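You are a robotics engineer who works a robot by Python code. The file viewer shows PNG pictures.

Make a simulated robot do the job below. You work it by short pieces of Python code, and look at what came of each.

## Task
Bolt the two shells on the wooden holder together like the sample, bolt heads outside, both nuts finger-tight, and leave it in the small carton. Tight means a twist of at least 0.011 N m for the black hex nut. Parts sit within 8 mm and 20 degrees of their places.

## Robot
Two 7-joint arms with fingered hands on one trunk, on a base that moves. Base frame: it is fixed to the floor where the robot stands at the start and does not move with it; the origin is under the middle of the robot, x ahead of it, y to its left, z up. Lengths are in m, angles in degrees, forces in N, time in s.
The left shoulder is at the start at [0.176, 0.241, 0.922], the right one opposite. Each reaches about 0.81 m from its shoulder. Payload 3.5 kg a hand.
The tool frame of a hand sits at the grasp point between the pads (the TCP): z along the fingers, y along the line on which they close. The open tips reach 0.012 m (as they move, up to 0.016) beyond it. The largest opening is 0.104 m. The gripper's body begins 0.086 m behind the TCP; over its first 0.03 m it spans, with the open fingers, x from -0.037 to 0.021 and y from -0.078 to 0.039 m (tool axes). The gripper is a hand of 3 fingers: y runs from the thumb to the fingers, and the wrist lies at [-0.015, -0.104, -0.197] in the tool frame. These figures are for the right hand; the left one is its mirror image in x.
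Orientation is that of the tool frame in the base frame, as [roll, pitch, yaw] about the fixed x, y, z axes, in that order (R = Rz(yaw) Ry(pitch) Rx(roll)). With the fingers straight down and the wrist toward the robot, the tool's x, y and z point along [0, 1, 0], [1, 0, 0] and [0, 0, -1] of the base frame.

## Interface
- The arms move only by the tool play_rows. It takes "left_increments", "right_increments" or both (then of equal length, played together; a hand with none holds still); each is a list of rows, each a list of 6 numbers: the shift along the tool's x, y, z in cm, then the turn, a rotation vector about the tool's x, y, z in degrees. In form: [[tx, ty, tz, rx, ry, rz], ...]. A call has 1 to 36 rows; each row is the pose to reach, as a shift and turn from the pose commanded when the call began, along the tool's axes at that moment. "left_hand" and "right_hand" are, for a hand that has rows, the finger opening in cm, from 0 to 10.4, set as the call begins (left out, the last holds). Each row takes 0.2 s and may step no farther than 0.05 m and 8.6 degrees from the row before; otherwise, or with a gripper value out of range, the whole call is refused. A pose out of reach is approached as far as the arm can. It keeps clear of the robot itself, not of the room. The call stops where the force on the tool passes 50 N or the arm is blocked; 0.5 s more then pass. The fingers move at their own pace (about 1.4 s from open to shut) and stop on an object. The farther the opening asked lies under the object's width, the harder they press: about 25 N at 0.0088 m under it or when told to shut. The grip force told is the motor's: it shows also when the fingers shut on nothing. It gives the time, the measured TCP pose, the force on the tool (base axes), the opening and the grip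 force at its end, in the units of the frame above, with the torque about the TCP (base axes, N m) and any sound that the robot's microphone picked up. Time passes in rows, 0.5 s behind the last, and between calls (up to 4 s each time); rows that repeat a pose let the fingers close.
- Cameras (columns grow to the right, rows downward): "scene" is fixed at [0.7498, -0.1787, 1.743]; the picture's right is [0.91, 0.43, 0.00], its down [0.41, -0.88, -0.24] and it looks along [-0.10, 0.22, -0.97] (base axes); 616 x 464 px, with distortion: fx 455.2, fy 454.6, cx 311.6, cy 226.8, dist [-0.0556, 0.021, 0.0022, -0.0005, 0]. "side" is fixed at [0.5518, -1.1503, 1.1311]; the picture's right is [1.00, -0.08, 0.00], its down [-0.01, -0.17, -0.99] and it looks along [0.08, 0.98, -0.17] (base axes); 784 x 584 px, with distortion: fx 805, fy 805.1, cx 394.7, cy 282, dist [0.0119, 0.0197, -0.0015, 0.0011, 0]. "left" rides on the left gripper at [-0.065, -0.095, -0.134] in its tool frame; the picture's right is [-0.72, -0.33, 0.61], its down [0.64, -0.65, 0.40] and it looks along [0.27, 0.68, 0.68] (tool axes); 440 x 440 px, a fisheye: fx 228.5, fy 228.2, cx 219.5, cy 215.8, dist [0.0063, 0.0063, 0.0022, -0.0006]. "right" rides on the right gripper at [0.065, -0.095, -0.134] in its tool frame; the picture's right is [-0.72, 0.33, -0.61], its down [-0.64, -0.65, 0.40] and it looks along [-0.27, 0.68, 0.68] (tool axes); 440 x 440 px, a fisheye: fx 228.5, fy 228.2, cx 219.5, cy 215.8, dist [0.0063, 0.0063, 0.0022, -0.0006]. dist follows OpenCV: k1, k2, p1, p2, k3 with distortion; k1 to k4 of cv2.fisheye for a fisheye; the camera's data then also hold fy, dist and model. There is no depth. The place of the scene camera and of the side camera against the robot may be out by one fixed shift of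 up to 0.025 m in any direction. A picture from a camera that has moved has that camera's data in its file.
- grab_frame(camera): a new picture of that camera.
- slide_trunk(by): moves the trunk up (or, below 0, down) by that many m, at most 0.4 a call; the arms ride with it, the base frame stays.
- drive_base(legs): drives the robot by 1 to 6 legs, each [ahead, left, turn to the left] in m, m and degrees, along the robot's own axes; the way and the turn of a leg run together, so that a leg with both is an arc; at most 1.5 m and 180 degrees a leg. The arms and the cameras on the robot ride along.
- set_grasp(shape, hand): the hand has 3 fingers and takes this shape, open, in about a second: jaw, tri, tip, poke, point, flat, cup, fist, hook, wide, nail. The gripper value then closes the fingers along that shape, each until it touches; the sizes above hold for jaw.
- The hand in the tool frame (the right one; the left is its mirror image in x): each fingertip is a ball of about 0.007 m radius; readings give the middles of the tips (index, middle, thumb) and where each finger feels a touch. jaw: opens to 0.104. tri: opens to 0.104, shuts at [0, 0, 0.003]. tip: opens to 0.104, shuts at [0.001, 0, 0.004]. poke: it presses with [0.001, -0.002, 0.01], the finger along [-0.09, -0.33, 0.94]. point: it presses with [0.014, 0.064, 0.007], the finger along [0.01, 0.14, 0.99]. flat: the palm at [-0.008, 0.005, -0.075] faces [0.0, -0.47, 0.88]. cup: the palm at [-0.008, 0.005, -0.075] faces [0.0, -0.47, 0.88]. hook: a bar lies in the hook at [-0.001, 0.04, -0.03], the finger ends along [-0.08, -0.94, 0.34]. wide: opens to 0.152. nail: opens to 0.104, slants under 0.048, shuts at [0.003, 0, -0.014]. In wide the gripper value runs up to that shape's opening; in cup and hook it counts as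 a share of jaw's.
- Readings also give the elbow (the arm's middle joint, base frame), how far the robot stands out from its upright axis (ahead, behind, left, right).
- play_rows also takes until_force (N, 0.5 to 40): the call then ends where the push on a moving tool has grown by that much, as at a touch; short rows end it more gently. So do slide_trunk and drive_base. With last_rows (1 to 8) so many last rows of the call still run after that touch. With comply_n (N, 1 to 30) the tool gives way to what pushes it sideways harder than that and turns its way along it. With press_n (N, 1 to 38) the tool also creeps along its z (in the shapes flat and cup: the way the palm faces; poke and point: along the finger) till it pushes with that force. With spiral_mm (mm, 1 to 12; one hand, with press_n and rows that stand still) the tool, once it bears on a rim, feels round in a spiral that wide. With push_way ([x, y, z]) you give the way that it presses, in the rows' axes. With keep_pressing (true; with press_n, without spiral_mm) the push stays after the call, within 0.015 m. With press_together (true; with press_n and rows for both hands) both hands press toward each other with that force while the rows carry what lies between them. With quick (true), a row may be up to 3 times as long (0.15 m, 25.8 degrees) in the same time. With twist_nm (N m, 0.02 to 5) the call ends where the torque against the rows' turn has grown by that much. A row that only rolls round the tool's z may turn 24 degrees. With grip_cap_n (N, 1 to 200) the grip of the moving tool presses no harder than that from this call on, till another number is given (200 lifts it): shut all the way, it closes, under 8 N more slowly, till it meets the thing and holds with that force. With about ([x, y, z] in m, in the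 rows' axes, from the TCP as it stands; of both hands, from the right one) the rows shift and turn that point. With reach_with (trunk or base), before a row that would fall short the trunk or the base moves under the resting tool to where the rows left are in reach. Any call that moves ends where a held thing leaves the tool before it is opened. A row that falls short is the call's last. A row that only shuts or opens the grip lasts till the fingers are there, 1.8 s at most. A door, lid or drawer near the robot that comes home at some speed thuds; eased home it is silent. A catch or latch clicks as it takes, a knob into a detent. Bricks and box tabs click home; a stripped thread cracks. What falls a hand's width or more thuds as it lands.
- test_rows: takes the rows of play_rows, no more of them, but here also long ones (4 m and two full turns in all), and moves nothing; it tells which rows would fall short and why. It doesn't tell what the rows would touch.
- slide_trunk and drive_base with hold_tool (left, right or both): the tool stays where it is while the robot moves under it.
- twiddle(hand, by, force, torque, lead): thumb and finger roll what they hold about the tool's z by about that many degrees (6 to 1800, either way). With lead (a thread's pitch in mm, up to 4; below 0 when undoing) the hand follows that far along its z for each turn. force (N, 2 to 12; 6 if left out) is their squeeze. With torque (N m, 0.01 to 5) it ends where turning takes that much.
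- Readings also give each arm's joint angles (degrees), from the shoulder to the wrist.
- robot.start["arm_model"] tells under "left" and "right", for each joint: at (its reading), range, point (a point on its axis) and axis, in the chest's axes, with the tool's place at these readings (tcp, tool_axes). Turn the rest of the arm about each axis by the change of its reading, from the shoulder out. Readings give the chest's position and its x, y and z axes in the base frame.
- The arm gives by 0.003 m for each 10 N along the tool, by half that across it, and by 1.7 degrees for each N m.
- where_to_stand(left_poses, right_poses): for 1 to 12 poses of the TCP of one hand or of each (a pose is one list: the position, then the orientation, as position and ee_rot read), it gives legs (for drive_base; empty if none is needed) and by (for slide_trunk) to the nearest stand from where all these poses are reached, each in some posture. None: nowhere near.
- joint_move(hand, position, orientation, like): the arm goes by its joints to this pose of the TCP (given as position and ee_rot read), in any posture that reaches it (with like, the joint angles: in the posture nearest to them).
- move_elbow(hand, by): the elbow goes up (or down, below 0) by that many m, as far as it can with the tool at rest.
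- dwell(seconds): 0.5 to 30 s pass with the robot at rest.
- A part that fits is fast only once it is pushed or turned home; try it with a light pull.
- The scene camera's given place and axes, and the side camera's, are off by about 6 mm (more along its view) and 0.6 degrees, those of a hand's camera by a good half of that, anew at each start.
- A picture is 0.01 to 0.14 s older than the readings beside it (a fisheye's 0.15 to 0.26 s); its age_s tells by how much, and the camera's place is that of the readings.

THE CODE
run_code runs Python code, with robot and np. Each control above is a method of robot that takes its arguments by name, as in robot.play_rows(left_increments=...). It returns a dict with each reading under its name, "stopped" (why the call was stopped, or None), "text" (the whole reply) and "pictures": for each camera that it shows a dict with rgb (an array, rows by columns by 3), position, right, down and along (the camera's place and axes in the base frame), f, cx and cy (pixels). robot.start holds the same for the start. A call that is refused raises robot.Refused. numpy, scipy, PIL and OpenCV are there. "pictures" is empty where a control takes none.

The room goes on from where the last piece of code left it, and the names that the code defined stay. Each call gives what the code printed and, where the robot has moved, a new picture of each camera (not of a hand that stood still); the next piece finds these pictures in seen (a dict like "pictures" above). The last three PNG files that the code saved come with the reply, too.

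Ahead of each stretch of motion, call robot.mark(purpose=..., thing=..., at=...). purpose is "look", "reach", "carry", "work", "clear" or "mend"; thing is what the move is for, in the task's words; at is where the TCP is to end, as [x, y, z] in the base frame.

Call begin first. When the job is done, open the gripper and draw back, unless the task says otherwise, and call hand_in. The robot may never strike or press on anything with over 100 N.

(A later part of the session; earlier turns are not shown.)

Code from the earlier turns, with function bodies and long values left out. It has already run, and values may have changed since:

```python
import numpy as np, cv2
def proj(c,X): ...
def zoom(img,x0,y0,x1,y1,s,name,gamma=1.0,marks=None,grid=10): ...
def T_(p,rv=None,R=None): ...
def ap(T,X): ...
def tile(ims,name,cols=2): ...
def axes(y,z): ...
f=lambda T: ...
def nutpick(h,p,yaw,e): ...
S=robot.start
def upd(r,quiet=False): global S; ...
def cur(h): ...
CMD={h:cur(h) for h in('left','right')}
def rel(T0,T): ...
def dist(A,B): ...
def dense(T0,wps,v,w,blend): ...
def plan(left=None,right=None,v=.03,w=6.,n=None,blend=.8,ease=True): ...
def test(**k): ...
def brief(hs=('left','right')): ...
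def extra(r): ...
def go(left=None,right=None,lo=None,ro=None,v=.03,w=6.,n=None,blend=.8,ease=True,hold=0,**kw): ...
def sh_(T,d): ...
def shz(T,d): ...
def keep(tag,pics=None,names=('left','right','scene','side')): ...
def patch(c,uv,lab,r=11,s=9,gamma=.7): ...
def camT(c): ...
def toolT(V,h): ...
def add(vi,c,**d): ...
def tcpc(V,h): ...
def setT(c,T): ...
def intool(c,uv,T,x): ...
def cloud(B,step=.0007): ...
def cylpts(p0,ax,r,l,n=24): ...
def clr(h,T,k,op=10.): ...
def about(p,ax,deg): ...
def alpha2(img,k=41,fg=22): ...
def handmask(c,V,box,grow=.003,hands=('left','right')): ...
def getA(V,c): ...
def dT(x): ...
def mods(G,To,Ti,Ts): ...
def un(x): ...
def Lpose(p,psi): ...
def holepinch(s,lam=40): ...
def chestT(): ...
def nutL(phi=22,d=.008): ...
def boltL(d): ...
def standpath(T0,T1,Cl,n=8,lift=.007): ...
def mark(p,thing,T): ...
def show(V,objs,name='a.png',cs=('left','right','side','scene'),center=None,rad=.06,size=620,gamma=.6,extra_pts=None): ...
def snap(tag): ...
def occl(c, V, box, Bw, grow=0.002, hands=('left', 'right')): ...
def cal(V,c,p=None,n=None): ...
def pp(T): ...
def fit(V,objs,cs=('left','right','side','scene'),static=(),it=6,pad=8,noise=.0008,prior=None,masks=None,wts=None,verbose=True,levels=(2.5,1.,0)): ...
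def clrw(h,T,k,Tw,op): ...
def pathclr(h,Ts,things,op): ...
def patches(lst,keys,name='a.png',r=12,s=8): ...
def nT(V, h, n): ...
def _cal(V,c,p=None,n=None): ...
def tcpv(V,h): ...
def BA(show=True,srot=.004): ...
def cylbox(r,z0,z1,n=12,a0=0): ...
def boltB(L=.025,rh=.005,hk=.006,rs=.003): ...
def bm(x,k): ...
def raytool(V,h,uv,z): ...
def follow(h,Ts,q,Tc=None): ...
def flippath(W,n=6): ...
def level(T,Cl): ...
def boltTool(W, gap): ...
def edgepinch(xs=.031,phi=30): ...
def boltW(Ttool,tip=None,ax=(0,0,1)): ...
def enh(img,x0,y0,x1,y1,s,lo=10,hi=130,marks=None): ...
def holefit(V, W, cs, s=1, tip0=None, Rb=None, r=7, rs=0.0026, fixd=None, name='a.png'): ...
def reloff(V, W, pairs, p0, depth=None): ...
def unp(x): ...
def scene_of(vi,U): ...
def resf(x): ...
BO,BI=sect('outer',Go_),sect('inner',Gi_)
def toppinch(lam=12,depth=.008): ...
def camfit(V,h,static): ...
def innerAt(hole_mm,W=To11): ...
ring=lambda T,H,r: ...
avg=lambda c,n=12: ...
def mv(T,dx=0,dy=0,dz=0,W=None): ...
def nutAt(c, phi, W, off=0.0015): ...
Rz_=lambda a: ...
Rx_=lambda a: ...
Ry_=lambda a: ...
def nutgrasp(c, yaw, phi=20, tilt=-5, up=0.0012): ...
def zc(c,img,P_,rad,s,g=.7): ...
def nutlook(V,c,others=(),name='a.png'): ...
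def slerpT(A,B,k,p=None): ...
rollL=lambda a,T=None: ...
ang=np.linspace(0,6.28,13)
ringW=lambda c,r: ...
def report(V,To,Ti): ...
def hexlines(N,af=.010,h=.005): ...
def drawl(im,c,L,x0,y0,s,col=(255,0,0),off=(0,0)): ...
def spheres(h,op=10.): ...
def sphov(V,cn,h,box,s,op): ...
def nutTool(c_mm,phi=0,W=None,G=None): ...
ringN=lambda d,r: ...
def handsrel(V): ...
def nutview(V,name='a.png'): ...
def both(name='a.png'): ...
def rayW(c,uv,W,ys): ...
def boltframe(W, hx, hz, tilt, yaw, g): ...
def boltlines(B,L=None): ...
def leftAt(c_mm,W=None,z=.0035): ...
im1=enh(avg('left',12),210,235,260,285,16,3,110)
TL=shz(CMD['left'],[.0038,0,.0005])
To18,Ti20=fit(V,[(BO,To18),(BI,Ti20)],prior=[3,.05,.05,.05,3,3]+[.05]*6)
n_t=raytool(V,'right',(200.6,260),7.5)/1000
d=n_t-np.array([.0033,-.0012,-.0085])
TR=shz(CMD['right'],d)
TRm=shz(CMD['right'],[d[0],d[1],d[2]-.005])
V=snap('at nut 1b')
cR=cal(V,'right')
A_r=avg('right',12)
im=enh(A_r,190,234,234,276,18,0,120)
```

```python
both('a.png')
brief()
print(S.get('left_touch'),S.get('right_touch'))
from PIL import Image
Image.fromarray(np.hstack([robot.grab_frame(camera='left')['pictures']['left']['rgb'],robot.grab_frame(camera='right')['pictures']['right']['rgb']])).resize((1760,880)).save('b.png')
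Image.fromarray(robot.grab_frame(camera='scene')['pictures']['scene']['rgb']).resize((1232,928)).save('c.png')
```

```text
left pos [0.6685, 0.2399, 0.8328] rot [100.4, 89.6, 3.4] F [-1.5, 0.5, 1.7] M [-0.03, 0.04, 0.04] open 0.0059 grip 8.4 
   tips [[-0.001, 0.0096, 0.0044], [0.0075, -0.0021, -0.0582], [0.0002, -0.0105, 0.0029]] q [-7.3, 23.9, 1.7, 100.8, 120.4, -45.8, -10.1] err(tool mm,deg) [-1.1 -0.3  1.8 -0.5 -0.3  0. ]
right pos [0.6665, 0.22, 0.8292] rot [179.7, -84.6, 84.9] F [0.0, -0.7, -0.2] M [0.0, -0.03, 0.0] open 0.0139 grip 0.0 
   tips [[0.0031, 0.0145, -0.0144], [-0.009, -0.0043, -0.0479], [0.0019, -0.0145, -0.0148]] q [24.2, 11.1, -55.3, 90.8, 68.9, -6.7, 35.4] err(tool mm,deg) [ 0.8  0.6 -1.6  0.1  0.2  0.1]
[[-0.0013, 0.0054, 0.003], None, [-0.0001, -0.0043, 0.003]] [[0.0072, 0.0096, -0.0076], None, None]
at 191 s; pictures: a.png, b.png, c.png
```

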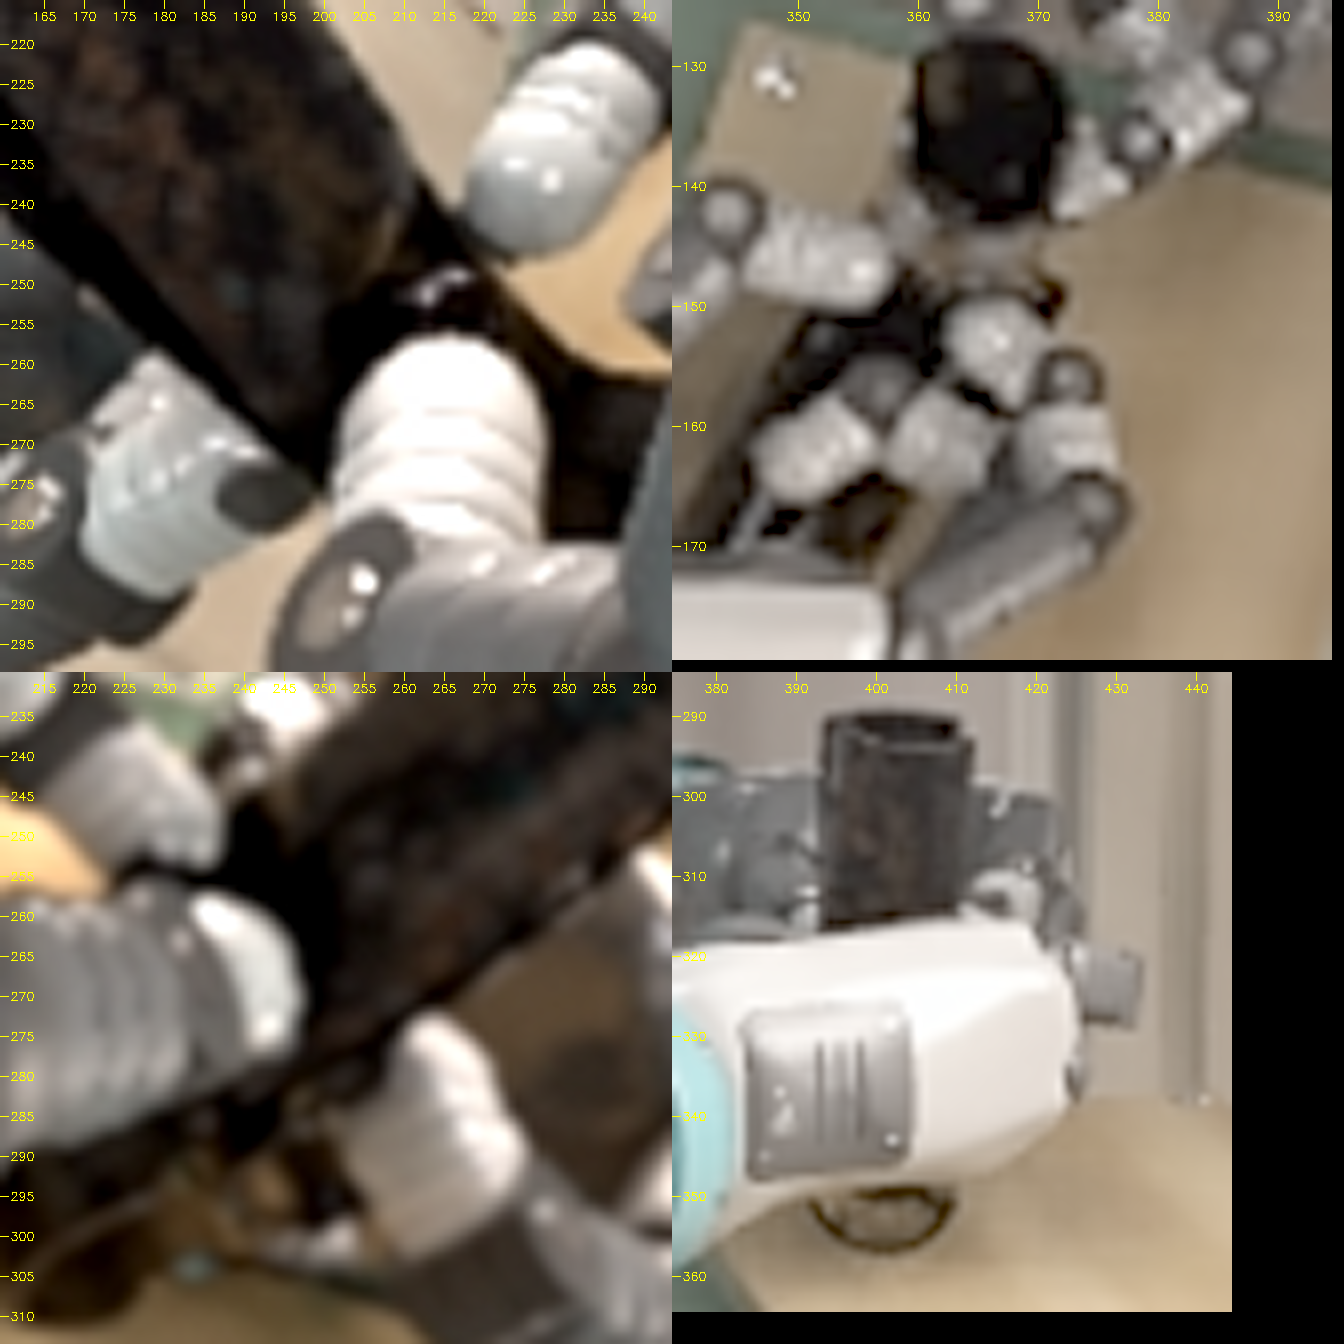

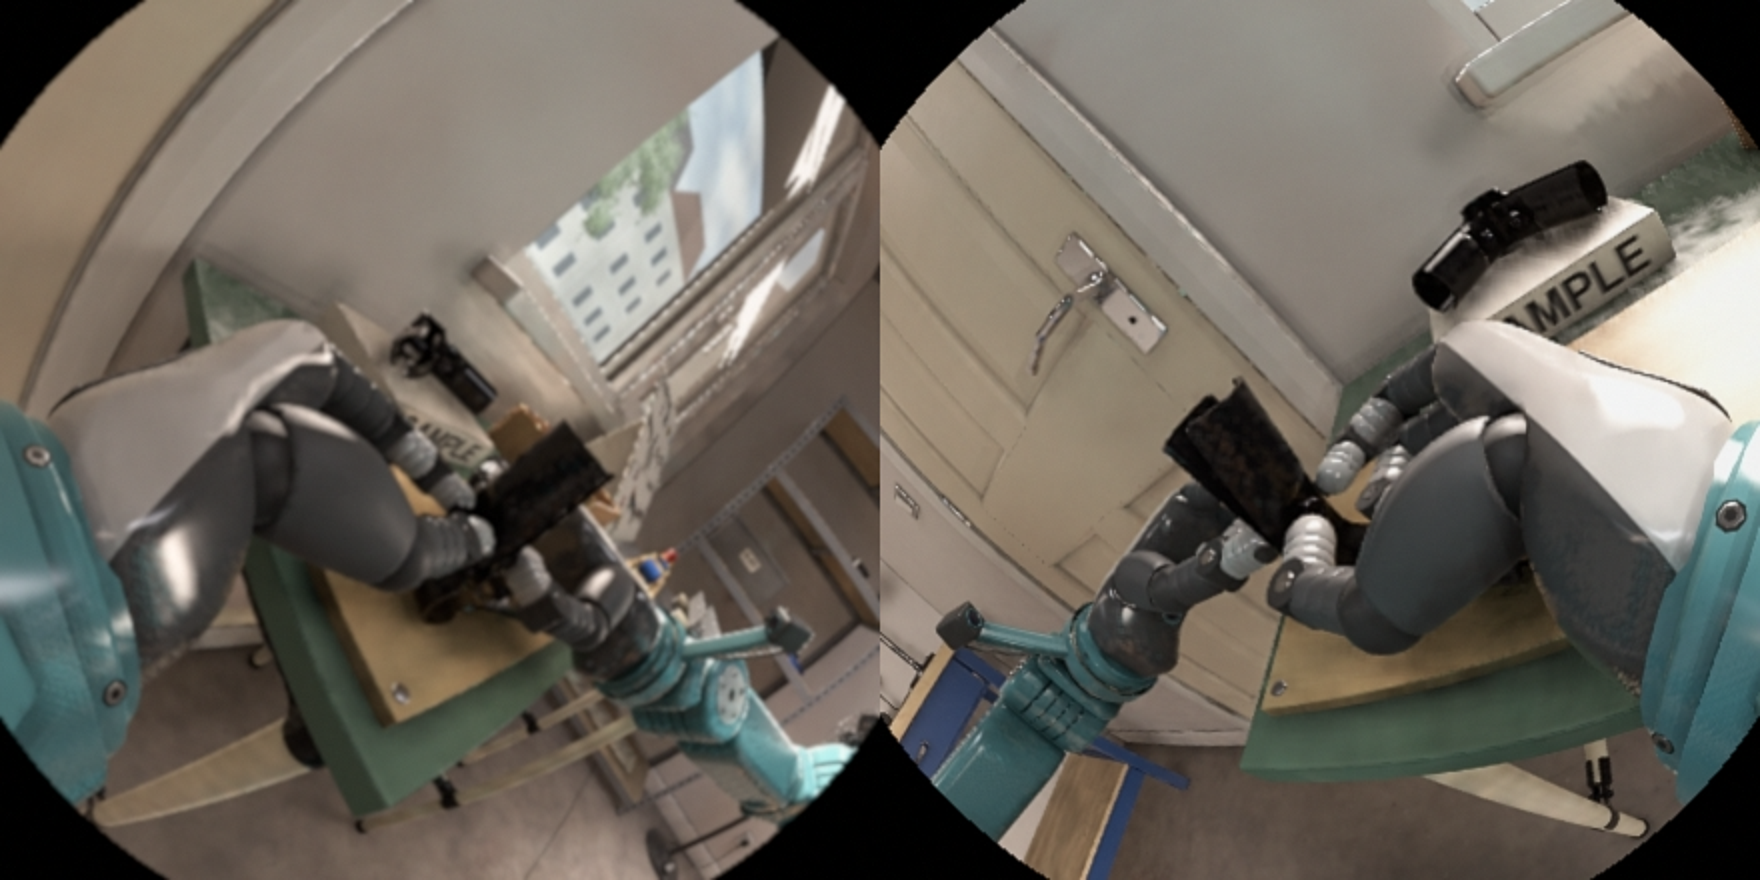

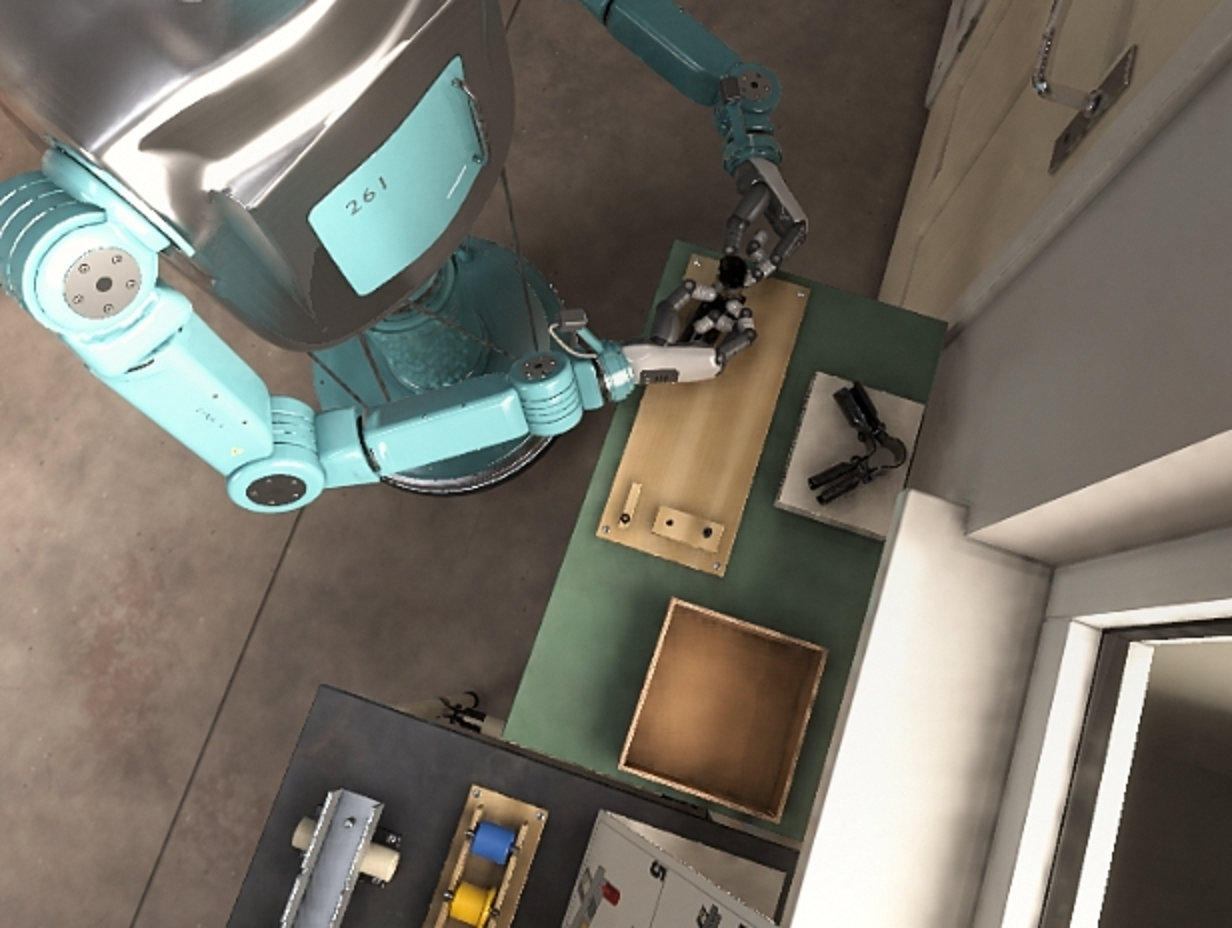

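```python
T=mv(CMD['right'],dx=-0.9,W=To18)
mark('reach','nut',T)
r=go(right=T,ro=0,n=2,hold=4,grip_cap_n=7,ease=False)
print(S.get('right_touch'),S.get('left_touch'));brief(['left'])
both('a.png')
```

```text
t 192.7
  + left_mean force : [0.35, 1.96, 1.5]
  + left_touch : [[-0.0015, 0.0054, 0.0037], None, [0.0005, -0.0045, 0.0029]]
  + right_mean force : [-0.33, -2.03, 0.86]
  + right_touch : [[0.0011, 0.0044, -0.0086], None, [0.0029, -0.0074, -0.0107]]
  + right joints allow a turn about the tool's z of : [10.0, 0.0]
right pos [0.6649, 0.2207, 0.8275] rot [179.7, -84.6, 84.9] F [0.7, -2.1, 0.7] M [0.03, 0.03, 0.02] open 0.006 grip 7.1 
   tips [[0.003, 0.0087, -0.0126], [-0.0085, -0.0035, -0.0577], [0.0034, -0.012, -0.0169]] q [24.3, 11.2, -55.7, 90.7, 69.2, -6.4, 35.2] err(tool mm,deg) [ 0.1 -1.  -0.9  0.1  0.2  0.1]
[[0.0011, 0.0044, -0.0086], None, [0.0029, -0.0074, -0.0107]] [[-0.0015, 0.0054, 0.0037], None, [0.0005, -0.0045, 0.0029]]
left pos [0.6687, 0.2402, 0.8329] rot [100.4, 89.6, 3.4] F [1.2, 1.9, 1.8] M [-0.02, 0.02, 0.01] open 0.0059 grip 9.1 
   tips [[-0.001, 0.0096, 0.0044], [0.0075, -0.0021, -0.0582], [0.0002, -0.0105, 0.0029]] q [-7.3, 24.0, 1.8, 100.7, 120.4, -45.9, -10.1] err(tool mm,deg) [-1.2 -0.1  1.4 -0.5 -0.3  0. ]
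at 193 s; pictures: scene, right, side, a.png
```

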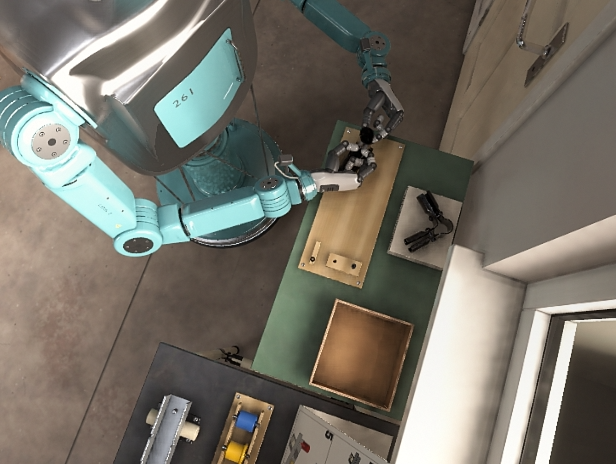

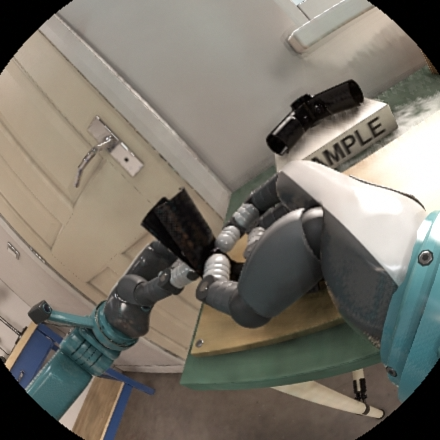

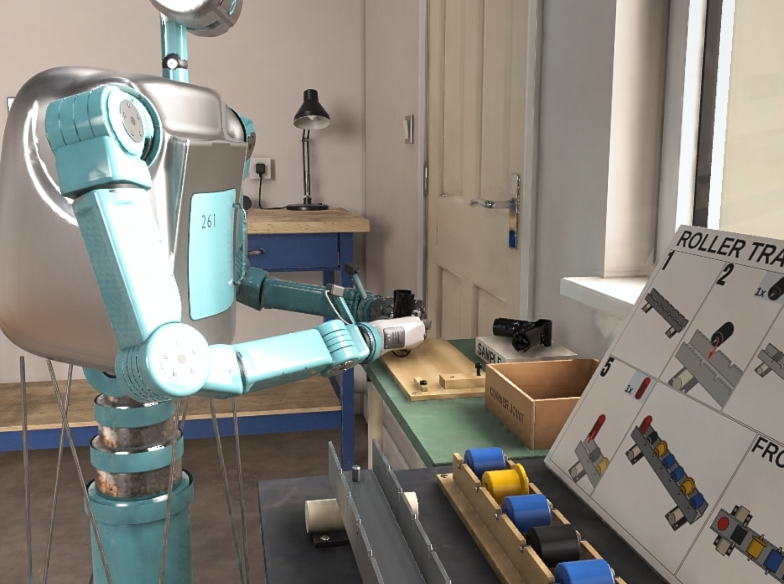

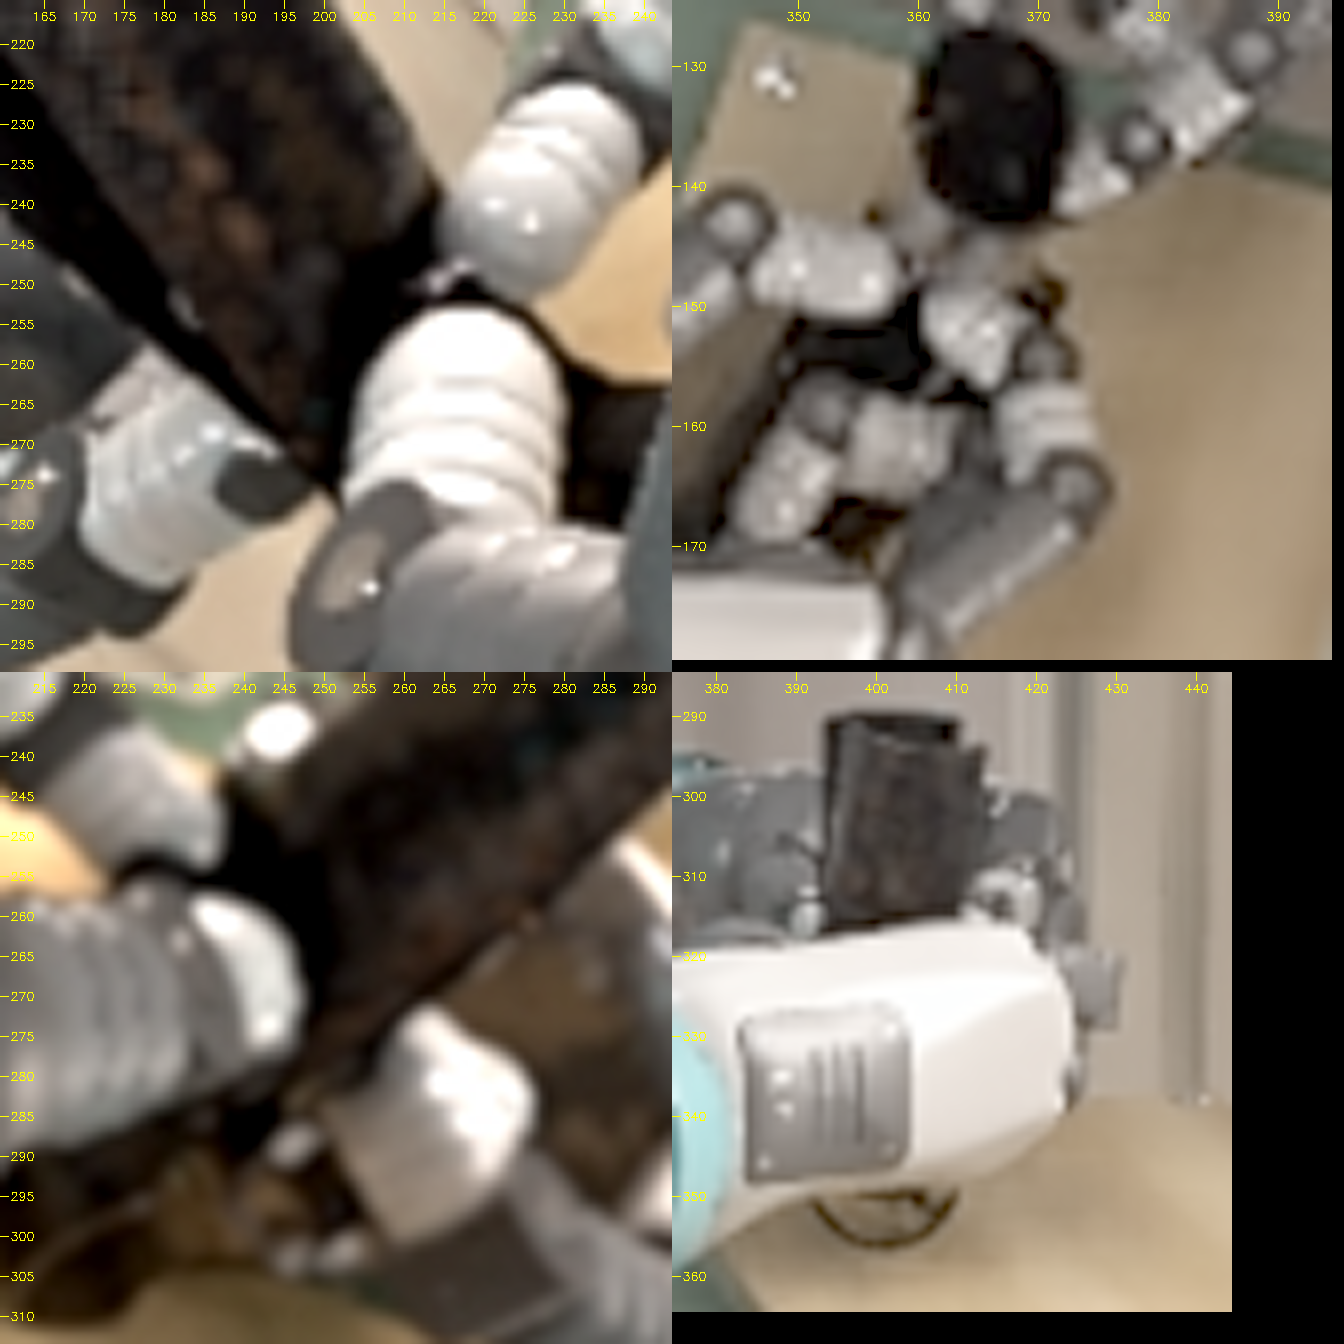

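```python
T=shz(CMD['left'],[0,0,-.0035])
mark('reach','bolt',T)
r=go(left=[CMD['left'].copy(),T],lo=1.25,n=4,ease=False) if False else None
rows=[rel(CMD['left'],CMD['left'])]*2+[rel(CMD['left'],shz(CMD['left'],[0,0,-.002])),rel(CMD['left'],T)]
r=upd(robot.play_rows(left_increments=rows,left_hand=1.25),True);CMD['left']=T
print(r['t'],r['stopped']);extra(r);brief()
both('a.png')
```

```text
194.6 None
  + right_touch : [[0.0016, 0.0031, -0.0084], None, [0.0016, -0.007, -0.0091]]
  + left joints allow a turn about the tool's z of : [100.0, -200.0]
left pos [0.6682, 0.2449, 0.8323] rot [100.4, 89.6, 3.4] F [-0.1, -0.4, -0.2] M [-0.01, -0.02, 0.03] open 0.0113 grip 0.0 
   tips [[0.0001, 0.0136, 0.0041], [0.0093, -0.0038, -0.0483], [-0.0001, -0.0134, 0.0029]] q [-7.3, 24.1, 2.1, 100.5, 120.7, -46.3, -10.2] err(tool mm,deg) [-0.5 -1.3  0.3 -0.5 -0.3  0. ]
right pos [0.6647, 0.222, 0.8283] rot [179.7, -84.6, 84.9] F [-0.3, -0.5, 0.2] M [0.02, -0.01, 0.02] open 0.0052 grip 7.0 
   tips [[0.0038, 0.0082, -0.0144], [-0.0085, -0.0035, -0.0577], [0.003, -0.0123, -0.0151]] q [24.4, 11.1, -55.8, 90.6, 69.2, -6.3, 35.2] err(tool mm,deg) [ 1.  -1.4  0.2  0.1  0.2  0.1]
at 195 s; pictures: scene, left, side, a.png
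```

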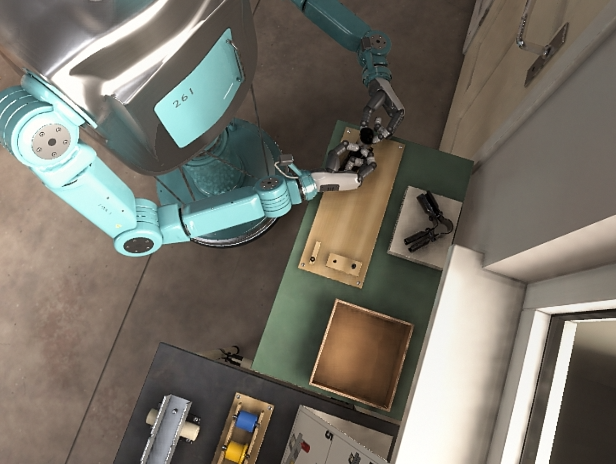

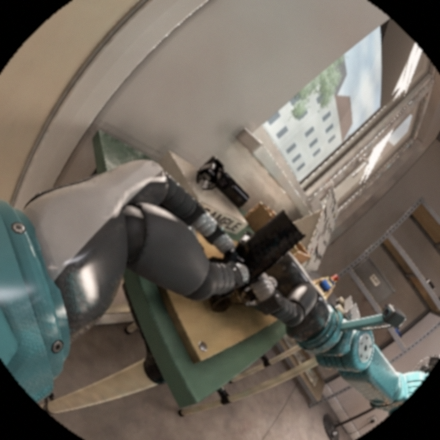

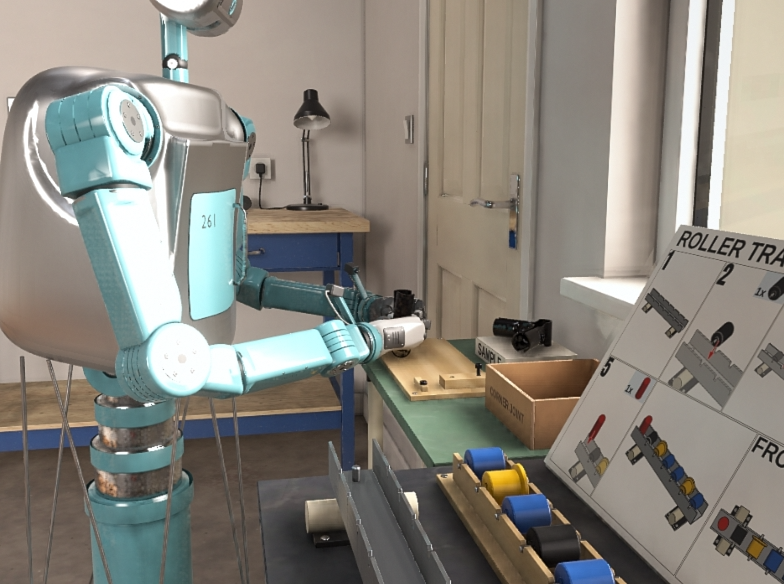

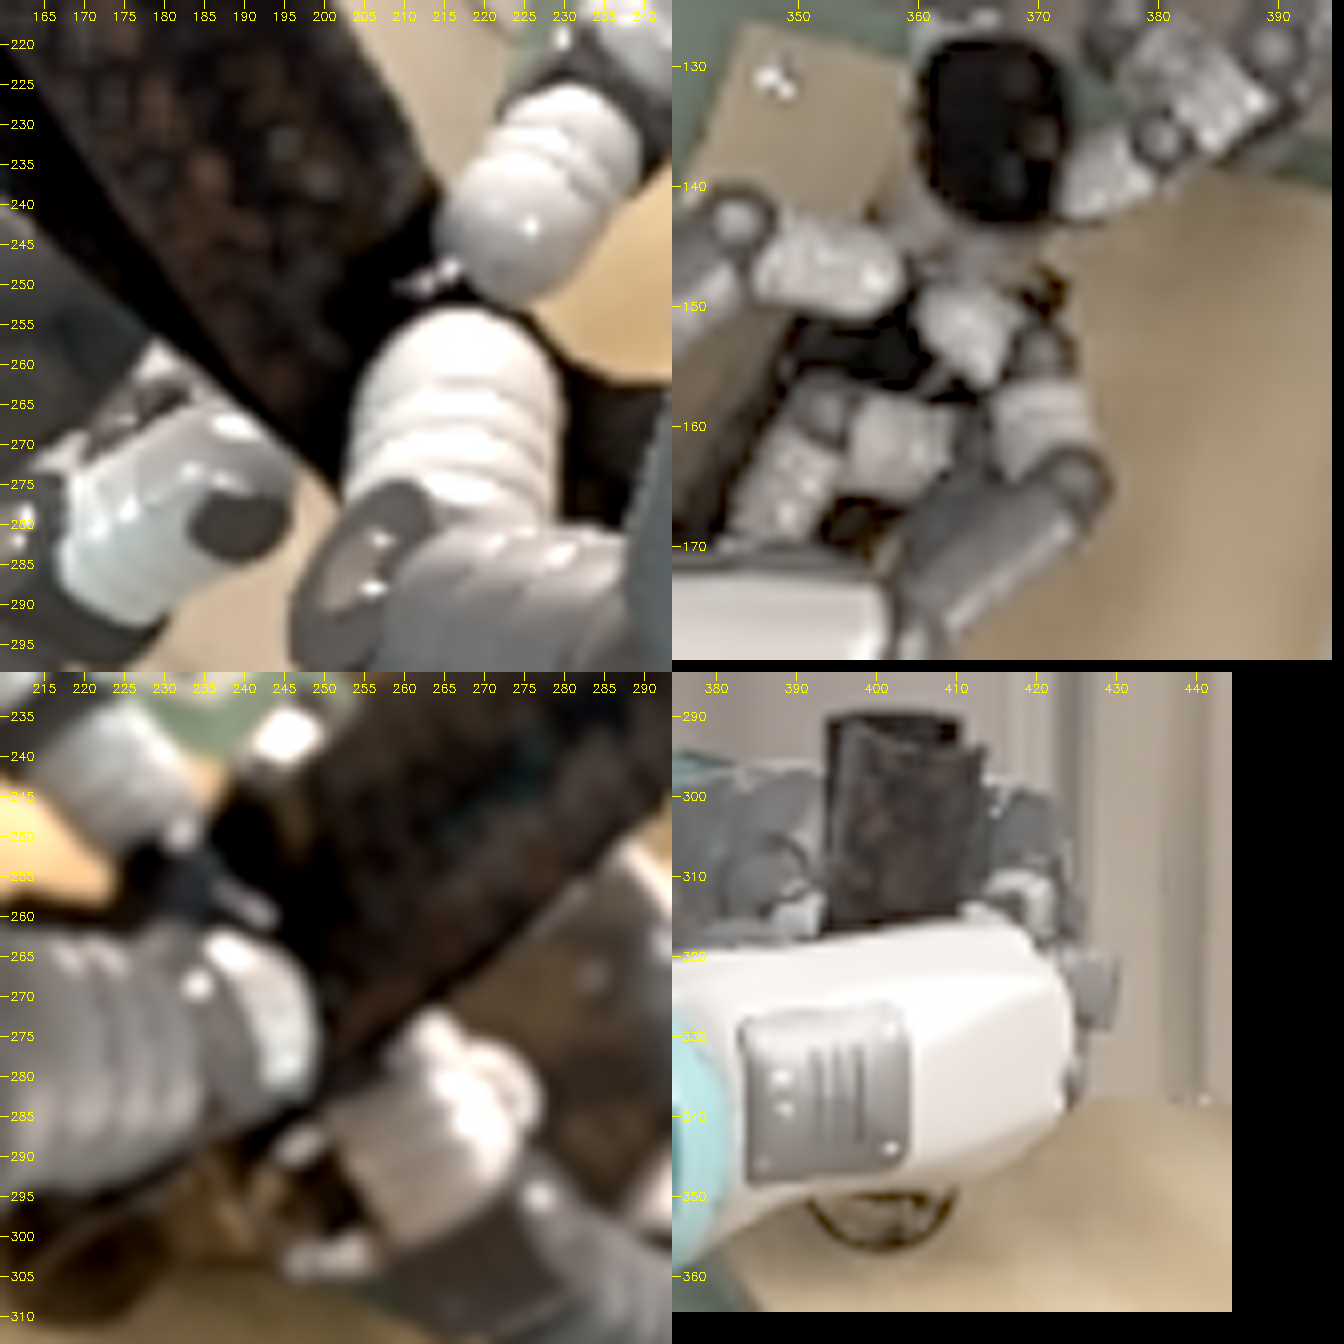

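```python
V=snap('regrip head')
```

```text
regrip head 63 left cam-cmd [-0.7 -0.   0.1] read-cmd [-1.3 -0.2  0.5] rot [-0.4 -0.2  0.1]
regrip head 63 right cam-cmd [-1.1  0.6  1.3] read-cmd [-1.3  0.5  1. ] rot [0.1 0.2 0. ]
at 195 s; pictures: none, as the robot has not moved
```

```python
im=avg('left',12);c=cal(V,'left');Tl=tcpv(V,'left')
ims=[enh(im,215,235,260,280,14,5,140)]
for (x,y,z) in [(0,0,6.3),(-1.5,0,6.3),(1.5,0,6.3)]:
    B=Tl@T_(np.array([x,y,z+3])/1000,R=np.eye(3))
    ims.append(drawl(enh(im,215,235,260,280,14,5,140),c,boltlines(B),215,235,14))
tile(ims,'a.png',2)
tp=ap(Tl,np.array(S['left_fingertips'])[[0,2]]);print(proj(c,tp))
```

```text
[[225.76073327 245.62503483]
 [237.6098244  271.78126415]]
at 195 s; pictures: a.png
```

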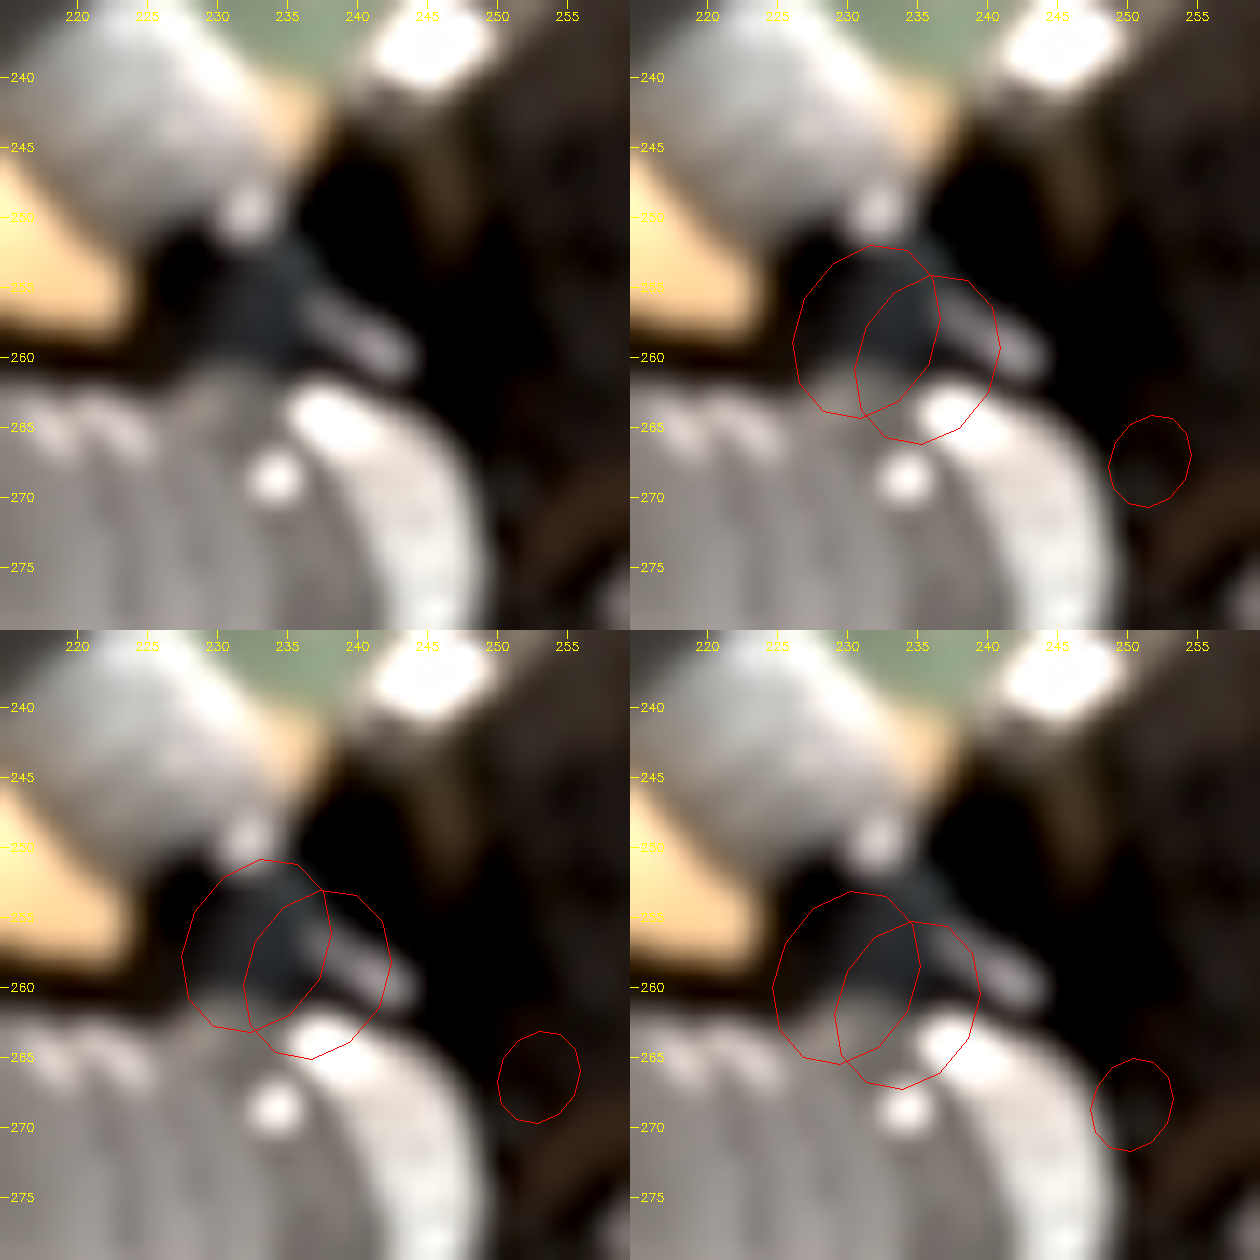

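```python
def tipsW(W,V=None):
    o={}
    for h in('left','right'):
        Tt=cur(h) if V is None else tcpv(V,h)
        o[h]=(ap(np.linalg.inv(W)@Tt,np.array(S[h+'_fingertips'])[[0,2]])*1000).round(1)
        t=S.get(h+'_touch');
        print(h,'tips',o[h].tolist(),'TCP',(ap(np.linalg.inv(W),Tt[:3,3])*1000).round(1))
    return o
tipsW(To18,V);
```

```text
left tips [[27.9, 21.9, -14.0], [28.0, 23.7, 12.9]] TCP [27.9 26.3 -0.5]
right tips [[30.0, -10.8, -7.4], [29.4, -11.8, 13.1]] TCP [24.8  3.1  1. ]
at 195 s; pictures: none, as the robot has not moved
```

```python
Vs=V
To19,Ti21=fit(V,[(BO,To18),(BI,Ti20)],prior=[.3,.05,.05,.05,3,3]+[.01]*6)
report(V,To19,Ti21)
show(V,[ap(To19,BO),ap(Ti21,BI)],'a.png')
im=avg('left',12);c=cal(V,'left')
hole=lambda W,y,r=.0042:ap(W,np.c_[.0287+r*np.cos(ang),0*ang+y,r*np.sin(ang)])
ims=[]
for hy in (21.5,24.5):
    B=To19@T_(np.array([28.7,hy-3,0])/1000,R=axes([0,0,-1],[0,-1,0]))
    ims.append(drawl(drawl(zoom(im,215,235,260,280,14,None,.45),c,boltlines(B),215,235,14),c,[hole(To19,.0089)],215,235,14,(0,255,0)))
ims.append(zoom(im,215,235,260,280,14,None,.45))
tile(ims,'b.png',2)
```

```text
fit 247.5 moved [-0.2  2.4  0.2 -2.3  0.  -0.   2.6 -4.6  4.9  2.4 15.1  7.9] cam offs [ 1.5 -0.3  0.4 -0.6  0.1 -1.5]
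inner rel [-0.   0.3  1.3 -0.9 14.4 -2.3] hole [27.2 -5.7  6.5] outer vs To14 [-0.02  0.88  1.19 -1.32  0.01 -0.05]
left tips in outer [[28.5, 20.1, -14.3], [28.6, 20.6, 12.7]] in inner [[34.0, 18.8, -19.5], [27.4, 18.8, 6.7]]
right tips in outer [[28.6, -12.8, -7.0], [28.0, -14.7, 13.4]] in inner [[33.8, -14.2, -12.8], [28.2, -16.5, 6.8]]
tip [28.9 -7.1 -1.8] nut [27.4 -8.8  2.9]
at 195 s; pictures: a.png, b.png
```

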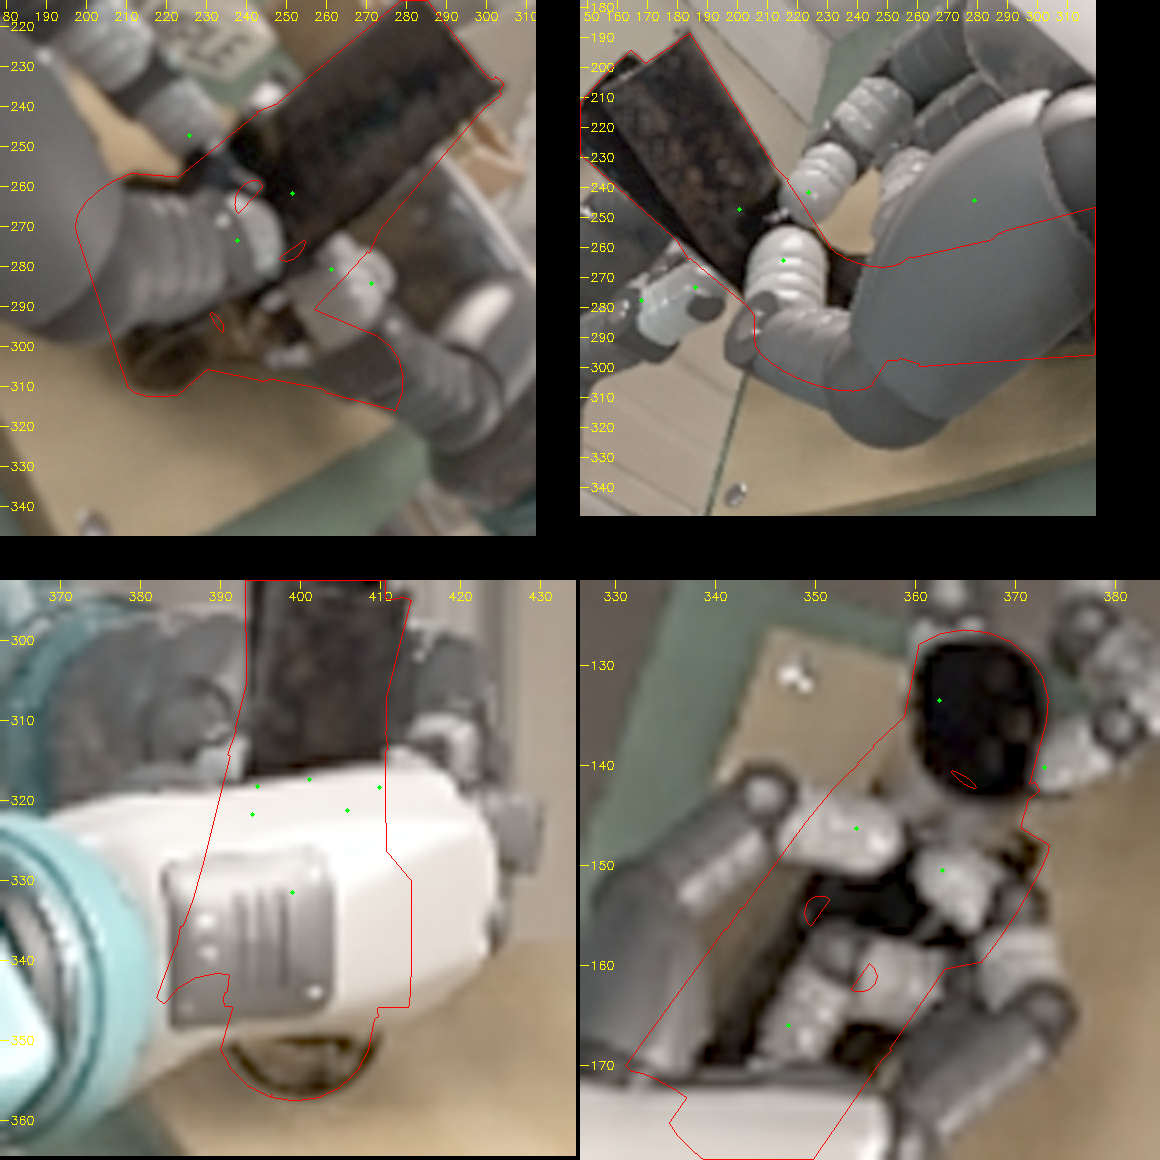

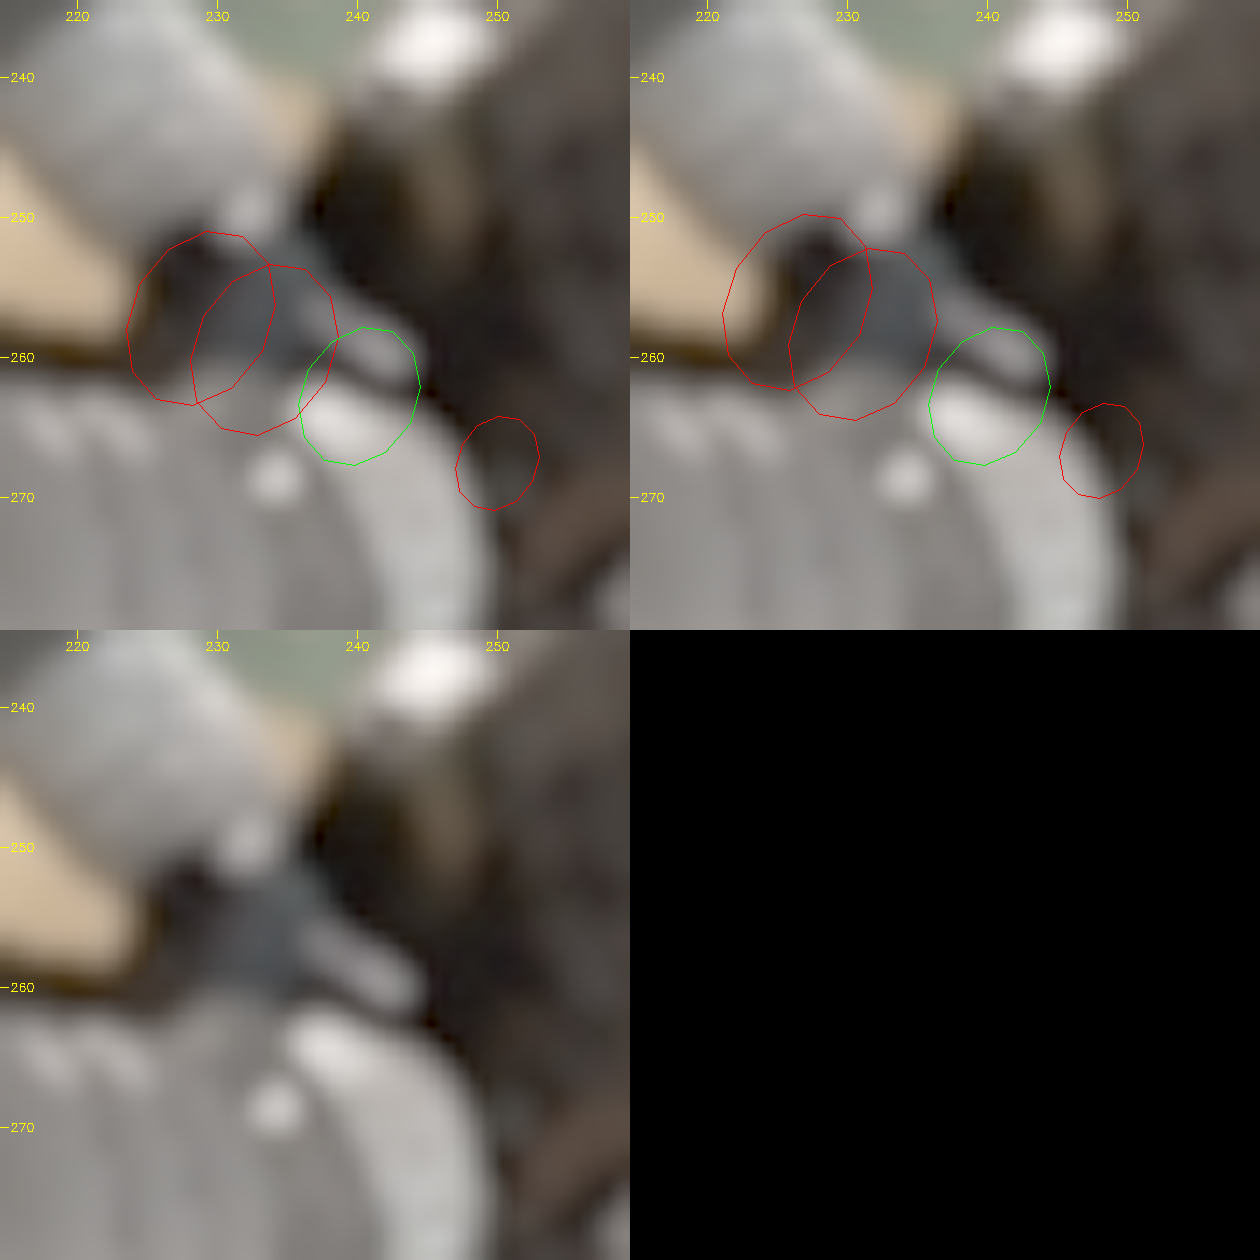

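```python
T=mv(shz(CMD['left'],[0,0,-.003]),dx=.5,W=To19)
mark('reach','bolt',T)
r=go(left=T,lo=0,n=1,hold=5,grip_cap_n=9,ease=False)
brief(['right'])
both('a.png')
```

```text
t 196.3
  + left_mean force : [-0.27, -0.73, 0.23]
  + left_touch : [[0.0, 0.0044, 0.0042], None, [-0.0001, -0.0048, 0.003]]
  + right_mean force : [0.14, 0.74, 0.19]
  + right_touch : [[0.0016, 0.003, -0.0089], None, [0.0016, -0.0072, -0.0077]]
  + left joints allow a turn about the tool's z of : [100.0, -200.0]
left pos [0.6688, 0.2466, 0.8331] rot [100.4, 89.6, 3.4] F [-0.1, -0.9, -0.9] M [0.03, 0.01, 0.04] open 0.0058 grip 9.4 
   tips [[-0.0019, 0.009, 0.0039], [0.0089, -0.004, -0.0553], [0.0, -0.0114, 0.0033]] q [-7.4, 24.3, 2.4, 100.6, 120.9, -46.5, -10.1] err(tool mm,deg) [-0.8 -0.9  1.6 -0.5 -0.3  0. ]
right pos [0.6647, 0.2224, 0.8283] rot [179.7, -84.6, 84.9] F [0.2, 0.7, 0.1] M [0.0, 0.0, 0.0] open 0.005 grip 7.3 
   tips [[0.0038, 0.0082, -0.0144], [-0.0085, -0.0035, -0.0577], [0.003, -0.0123, -0.0151]] q [24.3, 11.0, -55.7, 90.6, 69.1, -6.3, 35.2] err(tool mm,deg) [ 1.1 -1.4  0.6  0.1  0.2  0.1]
at 196 s; pictures: scene, left, side, a.png
```

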